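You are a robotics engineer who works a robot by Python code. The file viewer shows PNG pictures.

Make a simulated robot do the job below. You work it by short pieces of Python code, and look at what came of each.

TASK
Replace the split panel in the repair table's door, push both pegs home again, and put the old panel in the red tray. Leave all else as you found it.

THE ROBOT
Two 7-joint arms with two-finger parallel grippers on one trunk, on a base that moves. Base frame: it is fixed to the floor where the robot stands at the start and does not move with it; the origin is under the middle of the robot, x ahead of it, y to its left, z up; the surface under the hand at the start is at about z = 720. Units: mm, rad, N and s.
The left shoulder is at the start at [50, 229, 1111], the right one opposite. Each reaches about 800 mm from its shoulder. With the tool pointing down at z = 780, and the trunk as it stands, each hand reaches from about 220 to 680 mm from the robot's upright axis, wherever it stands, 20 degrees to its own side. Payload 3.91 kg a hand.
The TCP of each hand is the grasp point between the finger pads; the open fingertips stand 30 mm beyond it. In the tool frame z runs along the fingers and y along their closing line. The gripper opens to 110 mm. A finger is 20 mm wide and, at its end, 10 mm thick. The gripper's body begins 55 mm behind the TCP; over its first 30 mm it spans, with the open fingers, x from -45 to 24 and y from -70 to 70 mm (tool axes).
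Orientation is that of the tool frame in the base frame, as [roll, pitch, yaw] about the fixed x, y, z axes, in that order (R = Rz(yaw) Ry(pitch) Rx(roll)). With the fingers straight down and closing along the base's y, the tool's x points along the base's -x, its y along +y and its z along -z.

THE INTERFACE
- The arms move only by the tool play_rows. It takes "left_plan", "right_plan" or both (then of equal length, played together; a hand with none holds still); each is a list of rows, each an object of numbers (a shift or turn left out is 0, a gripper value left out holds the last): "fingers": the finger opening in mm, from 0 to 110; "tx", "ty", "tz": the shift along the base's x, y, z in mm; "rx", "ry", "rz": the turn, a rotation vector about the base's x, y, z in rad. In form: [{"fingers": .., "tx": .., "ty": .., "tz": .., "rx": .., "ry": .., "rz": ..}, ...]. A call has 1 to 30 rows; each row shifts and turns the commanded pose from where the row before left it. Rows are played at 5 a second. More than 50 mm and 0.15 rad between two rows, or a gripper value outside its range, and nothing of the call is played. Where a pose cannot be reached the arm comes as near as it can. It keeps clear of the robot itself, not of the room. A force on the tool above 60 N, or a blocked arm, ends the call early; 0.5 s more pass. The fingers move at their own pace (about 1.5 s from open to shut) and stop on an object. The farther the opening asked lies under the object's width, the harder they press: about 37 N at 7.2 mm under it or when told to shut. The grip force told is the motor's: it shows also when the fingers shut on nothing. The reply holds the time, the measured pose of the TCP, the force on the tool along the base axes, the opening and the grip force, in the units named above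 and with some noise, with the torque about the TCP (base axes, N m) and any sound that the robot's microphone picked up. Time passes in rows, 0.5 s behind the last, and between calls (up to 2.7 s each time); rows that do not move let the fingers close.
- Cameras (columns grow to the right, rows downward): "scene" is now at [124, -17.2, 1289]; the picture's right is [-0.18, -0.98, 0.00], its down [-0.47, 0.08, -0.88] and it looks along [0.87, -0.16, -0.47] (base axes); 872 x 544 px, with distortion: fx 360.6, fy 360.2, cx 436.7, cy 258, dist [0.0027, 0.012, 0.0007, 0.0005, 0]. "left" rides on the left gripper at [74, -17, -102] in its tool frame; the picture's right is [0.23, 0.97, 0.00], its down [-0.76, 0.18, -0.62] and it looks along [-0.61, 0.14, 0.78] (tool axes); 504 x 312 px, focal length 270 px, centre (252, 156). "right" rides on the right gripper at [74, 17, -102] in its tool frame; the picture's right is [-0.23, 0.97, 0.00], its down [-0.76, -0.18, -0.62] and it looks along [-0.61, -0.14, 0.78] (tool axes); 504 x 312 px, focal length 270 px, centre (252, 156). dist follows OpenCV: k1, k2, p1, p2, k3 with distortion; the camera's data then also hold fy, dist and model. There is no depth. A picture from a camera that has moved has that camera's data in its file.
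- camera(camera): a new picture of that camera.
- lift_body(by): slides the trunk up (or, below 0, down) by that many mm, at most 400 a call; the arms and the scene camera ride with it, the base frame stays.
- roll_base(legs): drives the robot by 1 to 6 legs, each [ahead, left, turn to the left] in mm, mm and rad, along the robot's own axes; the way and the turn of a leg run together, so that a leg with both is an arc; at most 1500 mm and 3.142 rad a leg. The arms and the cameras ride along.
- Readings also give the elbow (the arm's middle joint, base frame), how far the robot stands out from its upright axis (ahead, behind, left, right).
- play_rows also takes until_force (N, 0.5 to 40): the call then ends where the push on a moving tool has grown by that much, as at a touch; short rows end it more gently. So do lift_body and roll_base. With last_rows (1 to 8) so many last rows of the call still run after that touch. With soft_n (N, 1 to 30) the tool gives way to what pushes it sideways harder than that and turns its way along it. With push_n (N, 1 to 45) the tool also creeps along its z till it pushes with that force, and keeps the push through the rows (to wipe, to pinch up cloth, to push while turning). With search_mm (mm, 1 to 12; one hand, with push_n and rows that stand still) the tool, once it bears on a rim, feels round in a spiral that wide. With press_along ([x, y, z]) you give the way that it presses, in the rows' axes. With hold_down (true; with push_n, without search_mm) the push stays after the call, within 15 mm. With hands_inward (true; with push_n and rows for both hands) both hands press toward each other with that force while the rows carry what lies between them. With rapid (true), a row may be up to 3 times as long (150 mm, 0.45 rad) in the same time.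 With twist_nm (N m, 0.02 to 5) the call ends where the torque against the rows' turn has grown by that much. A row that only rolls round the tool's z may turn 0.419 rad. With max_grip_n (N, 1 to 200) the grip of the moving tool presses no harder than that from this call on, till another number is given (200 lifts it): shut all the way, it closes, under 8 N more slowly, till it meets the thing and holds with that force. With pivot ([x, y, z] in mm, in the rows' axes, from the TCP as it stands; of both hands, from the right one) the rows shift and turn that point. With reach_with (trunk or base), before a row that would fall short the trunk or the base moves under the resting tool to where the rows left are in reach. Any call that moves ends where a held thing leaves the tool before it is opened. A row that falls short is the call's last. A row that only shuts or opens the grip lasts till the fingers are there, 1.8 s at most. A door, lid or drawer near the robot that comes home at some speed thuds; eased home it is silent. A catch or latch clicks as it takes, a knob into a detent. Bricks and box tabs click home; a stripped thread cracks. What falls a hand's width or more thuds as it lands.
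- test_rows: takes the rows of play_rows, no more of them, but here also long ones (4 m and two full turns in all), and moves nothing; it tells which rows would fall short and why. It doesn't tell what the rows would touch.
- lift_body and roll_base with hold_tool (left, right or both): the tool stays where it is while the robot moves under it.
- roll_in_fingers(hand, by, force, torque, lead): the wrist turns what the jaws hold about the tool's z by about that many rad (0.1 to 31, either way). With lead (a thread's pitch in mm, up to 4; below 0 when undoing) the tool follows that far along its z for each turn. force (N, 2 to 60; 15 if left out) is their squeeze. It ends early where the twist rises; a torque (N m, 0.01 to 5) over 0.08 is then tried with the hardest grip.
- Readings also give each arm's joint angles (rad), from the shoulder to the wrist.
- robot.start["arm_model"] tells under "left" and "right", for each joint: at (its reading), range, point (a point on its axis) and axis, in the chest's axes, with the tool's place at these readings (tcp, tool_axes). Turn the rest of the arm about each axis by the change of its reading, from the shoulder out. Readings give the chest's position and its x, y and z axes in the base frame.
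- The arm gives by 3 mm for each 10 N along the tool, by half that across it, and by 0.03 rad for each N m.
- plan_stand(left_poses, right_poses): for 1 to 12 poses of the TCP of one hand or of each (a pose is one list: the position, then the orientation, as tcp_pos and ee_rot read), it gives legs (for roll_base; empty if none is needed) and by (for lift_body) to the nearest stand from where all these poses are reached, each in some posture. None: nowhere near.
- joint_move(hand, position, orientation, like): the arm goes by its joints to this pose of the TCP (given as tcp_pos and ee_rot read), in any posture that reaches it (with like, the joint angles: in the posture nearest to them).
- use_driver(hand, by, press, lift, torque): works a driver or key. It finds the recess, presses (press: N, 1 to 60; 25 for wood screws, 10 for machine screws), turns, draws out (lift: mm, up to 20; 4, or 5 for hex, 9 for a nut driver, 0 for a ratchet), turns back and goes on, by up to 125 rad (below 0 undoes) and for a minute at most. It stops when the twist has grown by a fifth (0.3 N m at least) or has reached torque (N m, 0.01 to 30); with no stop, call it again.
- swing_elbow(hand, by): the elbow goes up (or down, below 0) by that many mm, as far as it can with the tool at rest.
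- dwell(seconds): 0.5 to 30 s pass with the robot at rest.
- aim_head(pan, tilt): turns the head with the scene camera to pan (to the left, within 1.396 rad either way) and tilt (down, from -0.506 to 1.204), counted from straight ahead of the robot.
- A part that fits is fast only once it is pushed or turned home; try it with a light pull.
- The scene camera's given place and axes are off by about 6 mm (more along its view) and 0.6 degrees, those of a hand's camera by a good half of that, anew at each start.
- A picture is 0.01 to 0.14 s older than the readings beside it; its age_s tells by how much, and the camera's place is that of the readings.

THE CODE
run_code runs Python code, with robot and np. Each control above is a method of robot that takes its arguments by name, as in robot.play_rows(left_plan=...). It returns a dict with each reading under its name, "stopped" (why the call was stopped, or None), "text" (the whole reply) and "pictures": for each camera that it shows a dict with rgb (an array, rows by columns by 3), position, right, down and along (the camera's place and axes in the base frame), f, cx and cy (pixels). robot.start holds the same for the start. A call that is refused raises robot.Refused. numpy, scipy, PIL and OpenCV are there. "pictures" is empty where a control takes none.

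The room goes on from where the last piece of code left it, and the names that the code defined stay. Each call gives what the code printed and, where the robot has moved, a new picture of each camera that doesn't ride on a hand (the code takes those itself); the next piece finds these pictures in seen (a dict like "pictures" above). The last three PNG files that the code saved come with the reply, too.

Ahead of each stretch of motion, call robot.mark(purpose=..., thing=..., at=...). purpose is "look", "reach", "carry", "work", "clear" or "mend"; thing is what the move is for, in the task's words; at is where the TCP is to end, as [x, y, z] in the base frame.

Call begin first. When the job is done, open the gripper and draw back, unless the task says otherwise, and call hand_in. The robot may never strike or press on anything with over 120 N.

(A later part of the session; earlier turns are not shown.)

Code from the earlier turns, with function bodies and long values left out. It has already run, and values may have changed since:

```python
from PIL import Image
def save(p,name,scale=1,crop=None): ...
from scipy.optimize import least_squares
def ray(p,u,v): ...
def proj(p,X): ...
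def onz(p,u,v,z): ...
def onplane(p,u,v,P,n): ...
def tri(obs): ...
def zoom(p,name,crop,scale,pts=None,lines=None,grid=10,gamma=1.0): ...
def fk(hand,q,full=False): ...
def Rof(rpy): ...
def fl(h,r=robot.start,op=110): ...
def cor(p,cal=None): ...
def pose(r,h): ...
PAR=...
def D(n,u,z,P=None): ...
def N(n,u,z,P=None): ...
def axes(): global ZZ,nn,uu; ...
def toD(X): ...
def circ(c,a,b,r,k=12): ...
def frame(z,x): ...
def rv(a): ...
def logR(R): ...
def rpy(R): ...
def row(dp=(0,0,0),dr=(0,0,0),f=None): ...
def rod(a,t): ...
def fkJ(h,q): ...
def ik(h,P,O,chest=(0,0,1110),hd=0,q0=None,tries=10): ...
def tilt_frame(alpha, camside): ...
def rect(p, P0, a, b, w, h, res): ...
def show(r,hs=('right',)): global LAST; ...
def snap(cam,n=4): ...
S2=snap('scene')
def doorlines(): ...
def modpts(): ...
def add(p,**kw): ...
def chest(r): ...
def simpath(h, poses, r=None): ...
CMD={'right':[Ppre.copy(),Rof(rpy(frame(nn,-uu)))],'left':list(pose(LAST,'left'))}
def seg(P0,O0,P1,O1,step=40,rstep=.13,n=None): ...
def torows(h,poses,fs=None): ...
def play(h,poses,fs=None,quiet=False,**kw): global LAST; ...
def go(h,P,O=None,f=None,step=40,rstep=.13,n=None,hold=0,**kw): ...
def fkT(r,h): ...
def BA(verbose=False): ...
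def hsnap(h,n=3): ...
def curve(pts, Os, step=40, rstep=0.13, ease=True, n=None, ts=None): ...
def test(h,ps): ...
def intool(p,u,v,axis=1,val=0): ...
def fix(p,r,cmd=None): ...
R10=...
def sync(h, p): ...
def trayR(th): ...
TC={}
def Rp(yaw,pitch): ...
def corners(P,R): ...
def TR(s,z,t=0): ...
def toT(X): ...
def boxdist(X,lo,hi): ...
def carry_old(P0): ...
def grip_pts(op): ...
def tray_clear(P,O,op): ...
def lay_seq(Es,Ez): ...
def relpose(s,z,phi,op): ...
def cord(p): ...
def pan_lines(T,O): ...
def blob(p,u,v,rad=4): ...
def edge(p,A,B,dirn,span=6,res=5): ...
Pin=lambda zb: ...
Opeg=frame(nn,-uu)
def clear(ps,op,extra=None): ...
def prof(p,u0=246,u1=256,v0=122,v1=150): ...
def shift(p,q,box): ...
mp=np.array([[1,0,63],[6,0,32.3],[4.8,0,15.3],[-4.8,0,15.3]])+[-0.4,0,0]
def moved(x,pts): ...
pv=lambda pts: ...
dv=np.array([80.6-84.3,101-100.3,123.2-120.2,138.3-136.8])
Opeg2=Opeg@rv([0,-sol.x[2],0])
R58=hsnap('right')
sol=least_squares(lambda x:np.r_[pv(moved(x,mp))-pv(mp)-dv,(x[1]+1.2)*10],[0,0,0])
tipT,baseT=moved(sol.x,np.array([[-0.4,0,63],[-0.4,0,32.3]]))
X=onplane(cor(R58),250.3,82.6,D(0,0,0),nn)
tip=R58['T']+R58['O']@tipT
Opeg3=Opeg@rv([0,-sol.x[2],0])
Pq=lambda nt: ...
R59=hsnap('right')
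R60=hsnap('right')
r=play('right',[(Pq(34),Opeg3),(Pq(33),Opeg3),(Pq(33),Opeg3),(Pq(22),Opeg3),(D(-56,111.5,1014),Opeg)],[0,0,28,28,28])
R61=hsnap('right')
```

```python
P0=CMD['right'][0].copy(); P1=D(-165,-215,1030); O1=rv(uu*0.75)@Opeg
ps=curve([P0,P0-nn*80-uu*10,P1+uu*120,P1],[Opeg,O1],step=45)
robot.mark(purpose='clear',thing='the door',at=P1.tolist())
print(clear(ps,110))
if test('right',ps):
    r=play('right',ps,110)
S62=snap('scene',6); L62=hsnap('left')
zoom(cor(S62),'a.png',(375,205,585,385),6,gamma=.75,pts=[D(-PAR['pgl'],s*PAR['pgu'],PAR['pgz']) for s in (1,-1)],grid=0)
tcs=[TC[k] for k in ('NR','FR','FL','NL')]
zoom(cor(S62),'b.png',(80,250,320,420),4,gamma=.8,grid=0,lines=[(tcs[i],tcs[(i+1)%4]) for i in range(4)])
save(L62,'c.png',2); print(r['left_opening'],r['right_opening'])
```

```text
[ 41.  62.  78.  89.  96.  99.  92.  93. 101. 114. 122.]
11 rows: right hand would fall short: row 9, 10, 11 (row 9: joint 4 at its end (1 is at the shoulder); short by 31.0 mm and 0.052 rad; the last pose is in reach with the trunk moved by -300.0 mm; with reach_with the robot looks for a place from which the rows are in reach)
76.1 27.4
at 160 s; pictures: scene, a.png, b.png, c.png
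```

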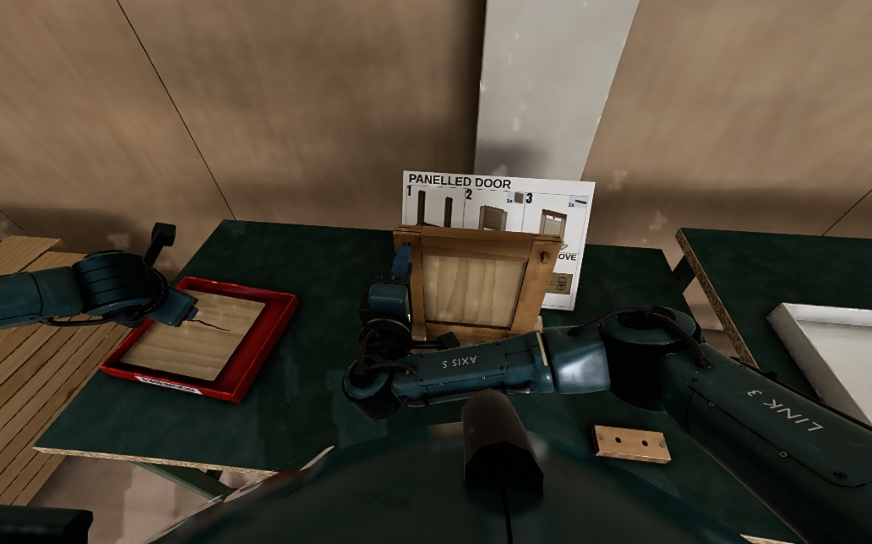

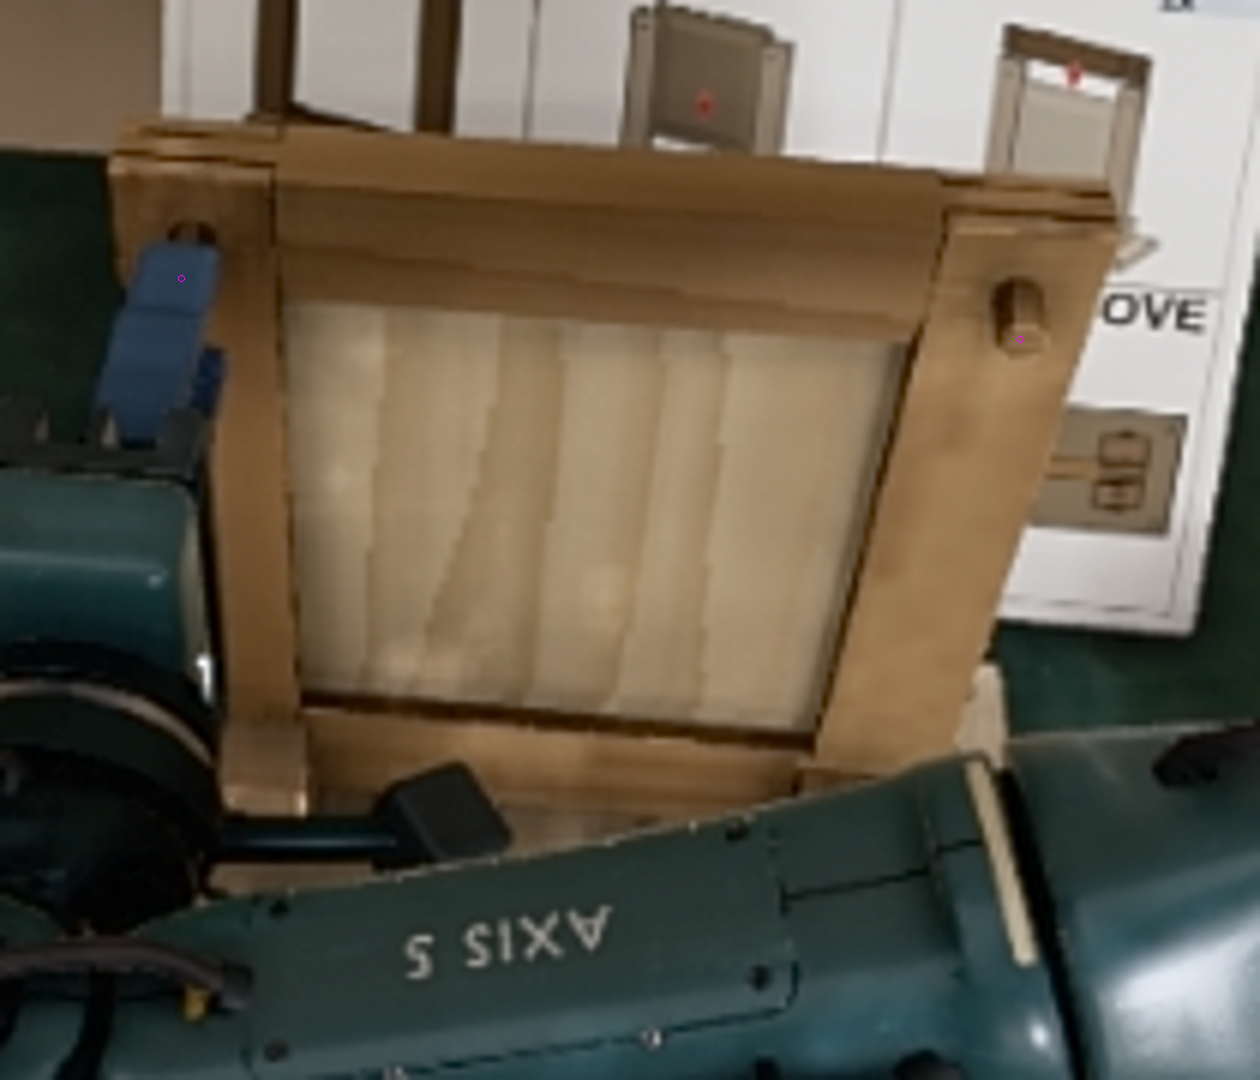

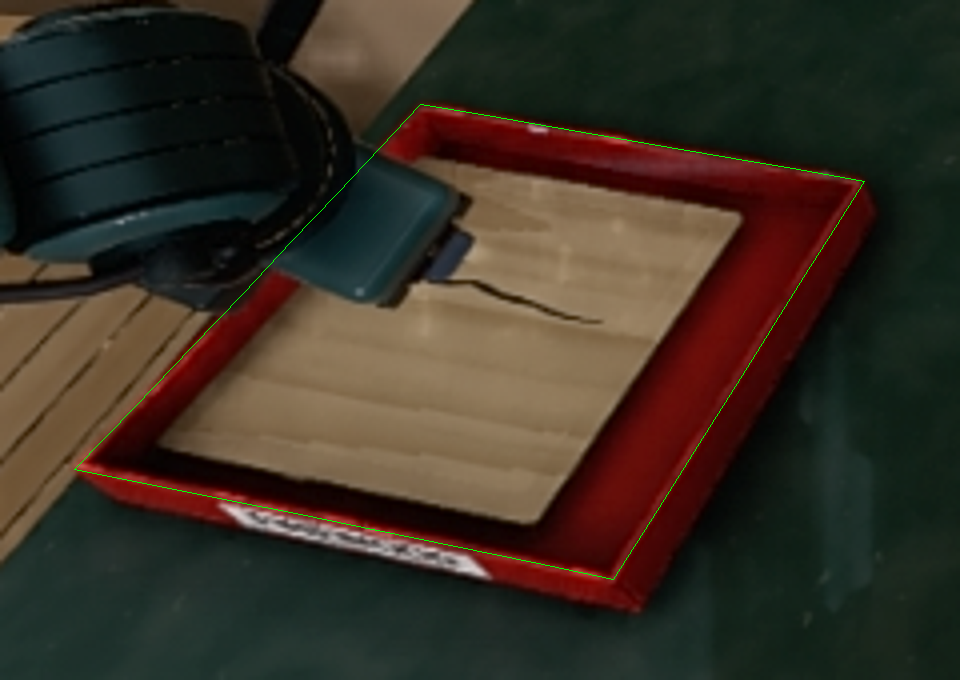

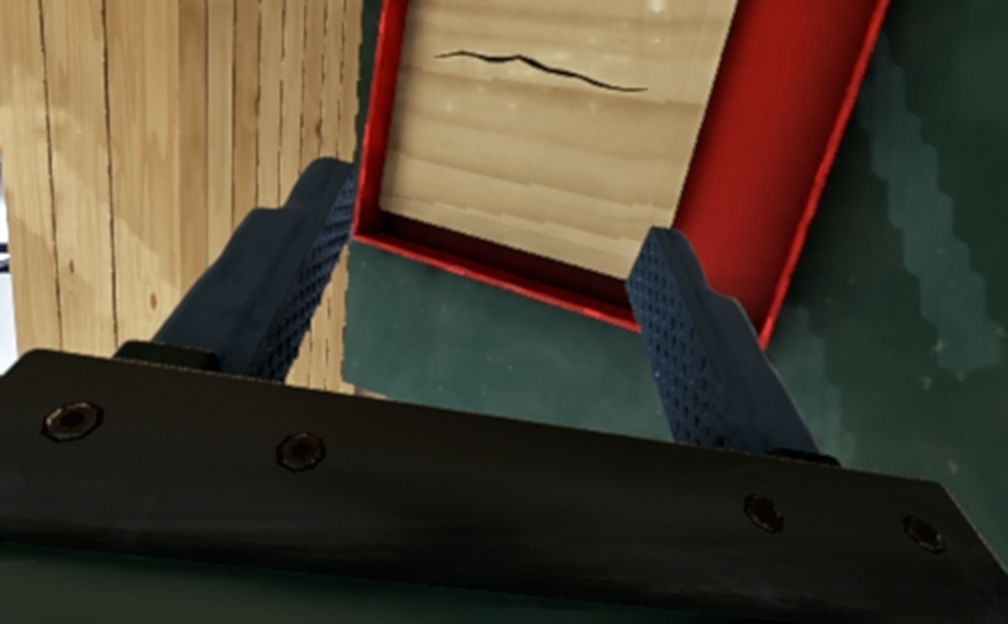

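```python
P0=CMD['right'][0].copy(); P1=D(-170,-215,925); O1=rv(uu*1.25)@Opeg
ps=curve([P0,P0-nn*85-uu*10,P1+uu*120+ZZ*25,P1],[Opeg,O1],step=45,rstep=.14)
robot.mark(purpose='clear',thing='the door',at=P1.tolist())
cl=clear(ps,110); print(cl)
if cl.min()>20 and test('right',ps):
    r=play('right',ps,110)
S63=snap('scene',6)
zoom(cor(S63),'a.png',(375,205,585,385),6,gamma=.75,pts=[D(-PAR['pgl'],s*PAR['pgu'],PAR['pgz']) for s in (1,-1)],grid=0)
ims=[rect(cor(S),D(0,150,1065),-uu,-ZZ,300,100,4) for S in (S2,S63)]
Image.fromarray((255*(np.vstack(ims)/255.)**.75).astype(np.uint8)).save('b.png')
```

```text
[ 38.  51.  61.  68.  76.  83.  81.  81.  90. 101. 112. 115.]
12 rows: every row is in reach
t 162.8 stopped None
  right D [-170.3 -216.4  925.4] F [-0.4 -0.6  0. ] M [ 0.01  0.   -0.06] op 110.1 g 0.0 q [0.948, 1.072, -1.527, 2.251, 0.702, -1.278, -0.255] elb [63.7, -474.2, 1175.5]
  > right joints allow a turn about the tool's z of: [4.538, -3.142]
   off cmd [-0.3 -1.4  0.4] [0.003 0.001 0.003] chest [54.5, 52.6, 1271.4]
at 163 s; pictures: scene, a.png, b.png
```

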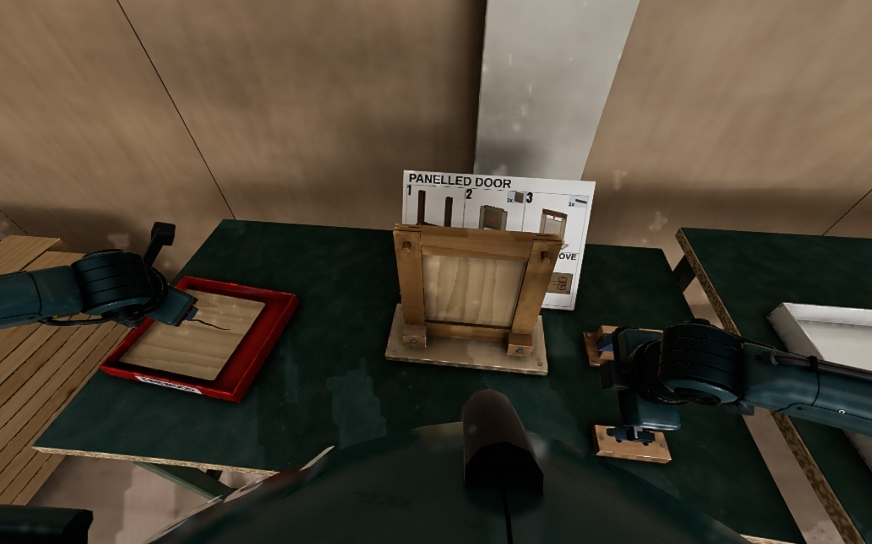

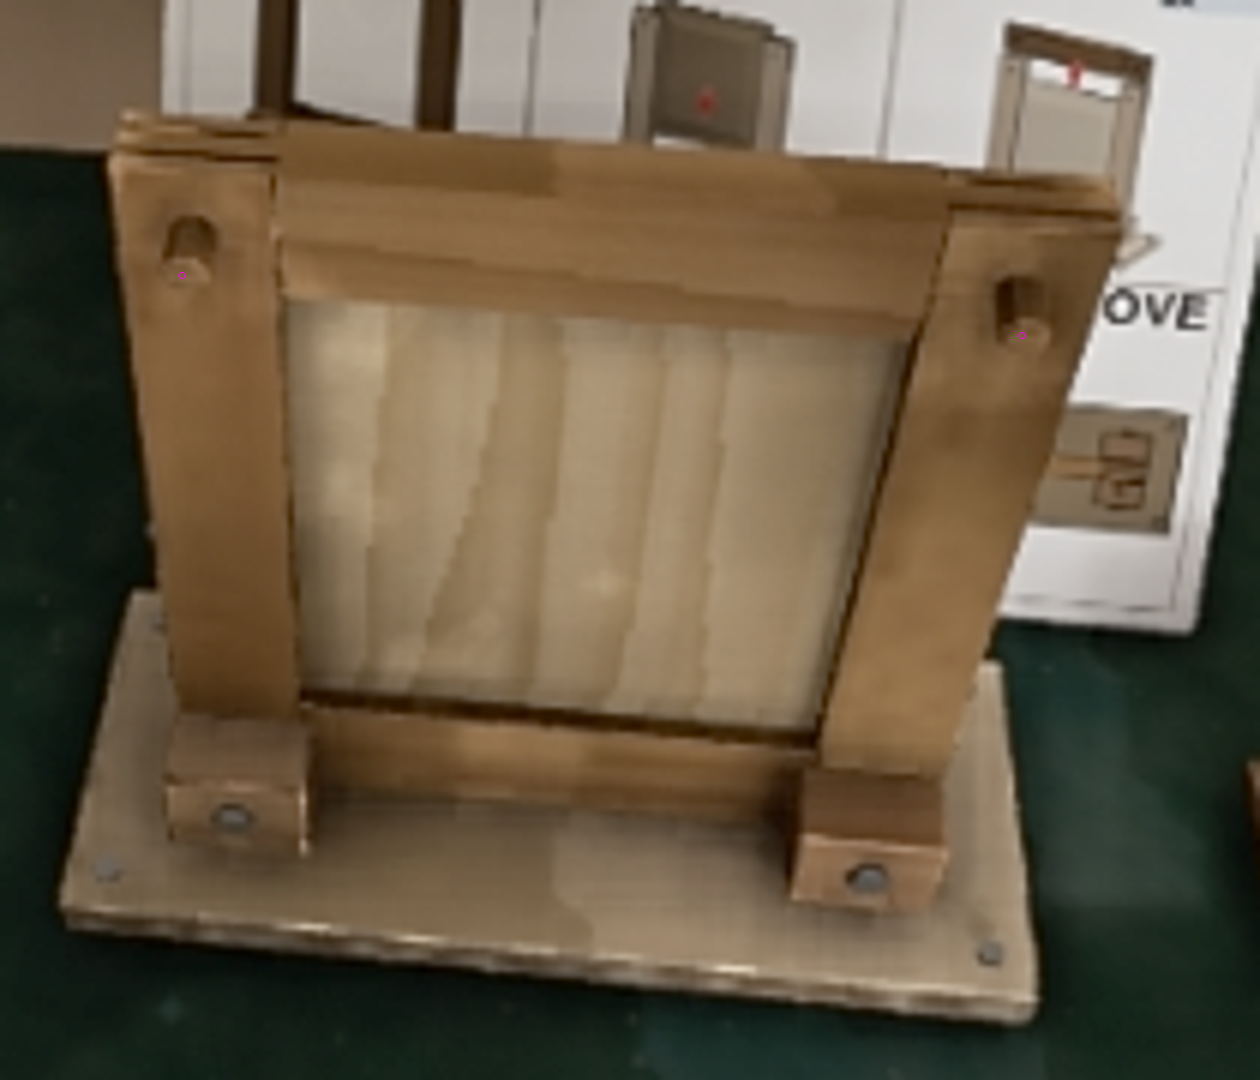

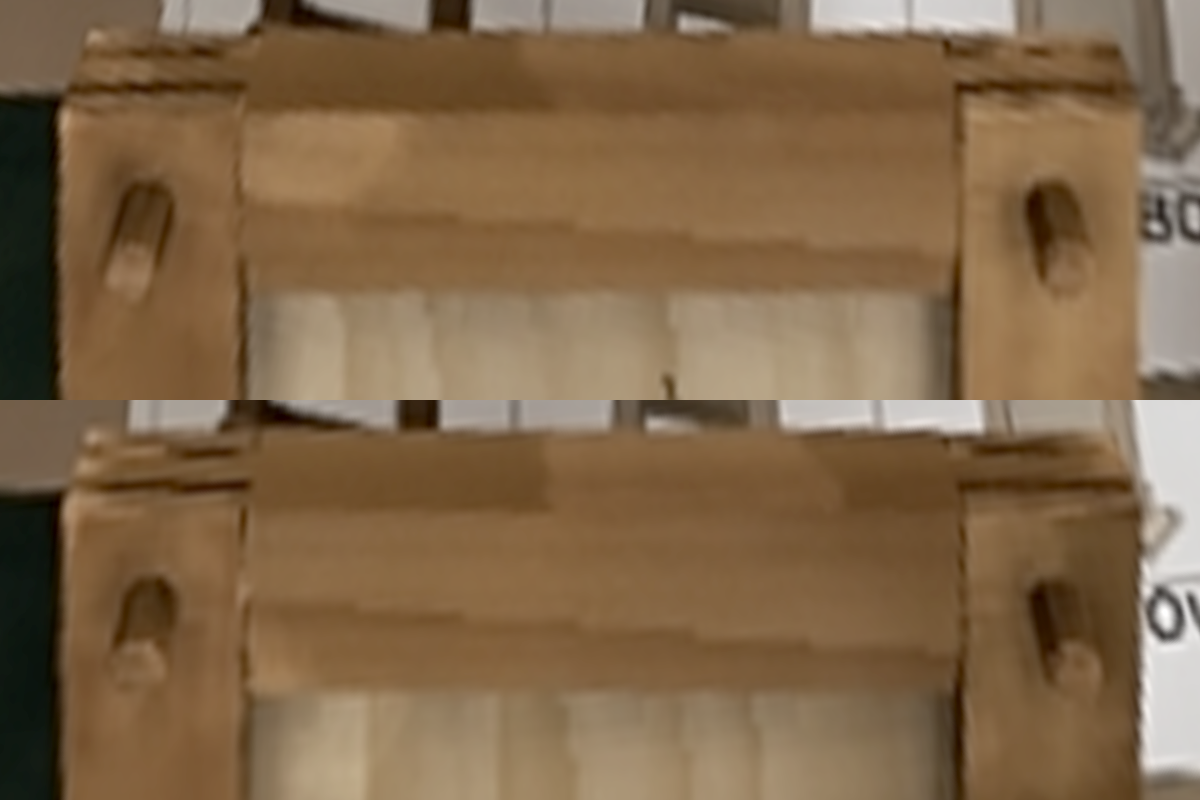

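Request:
hand_in()

```text
Handed in.
```

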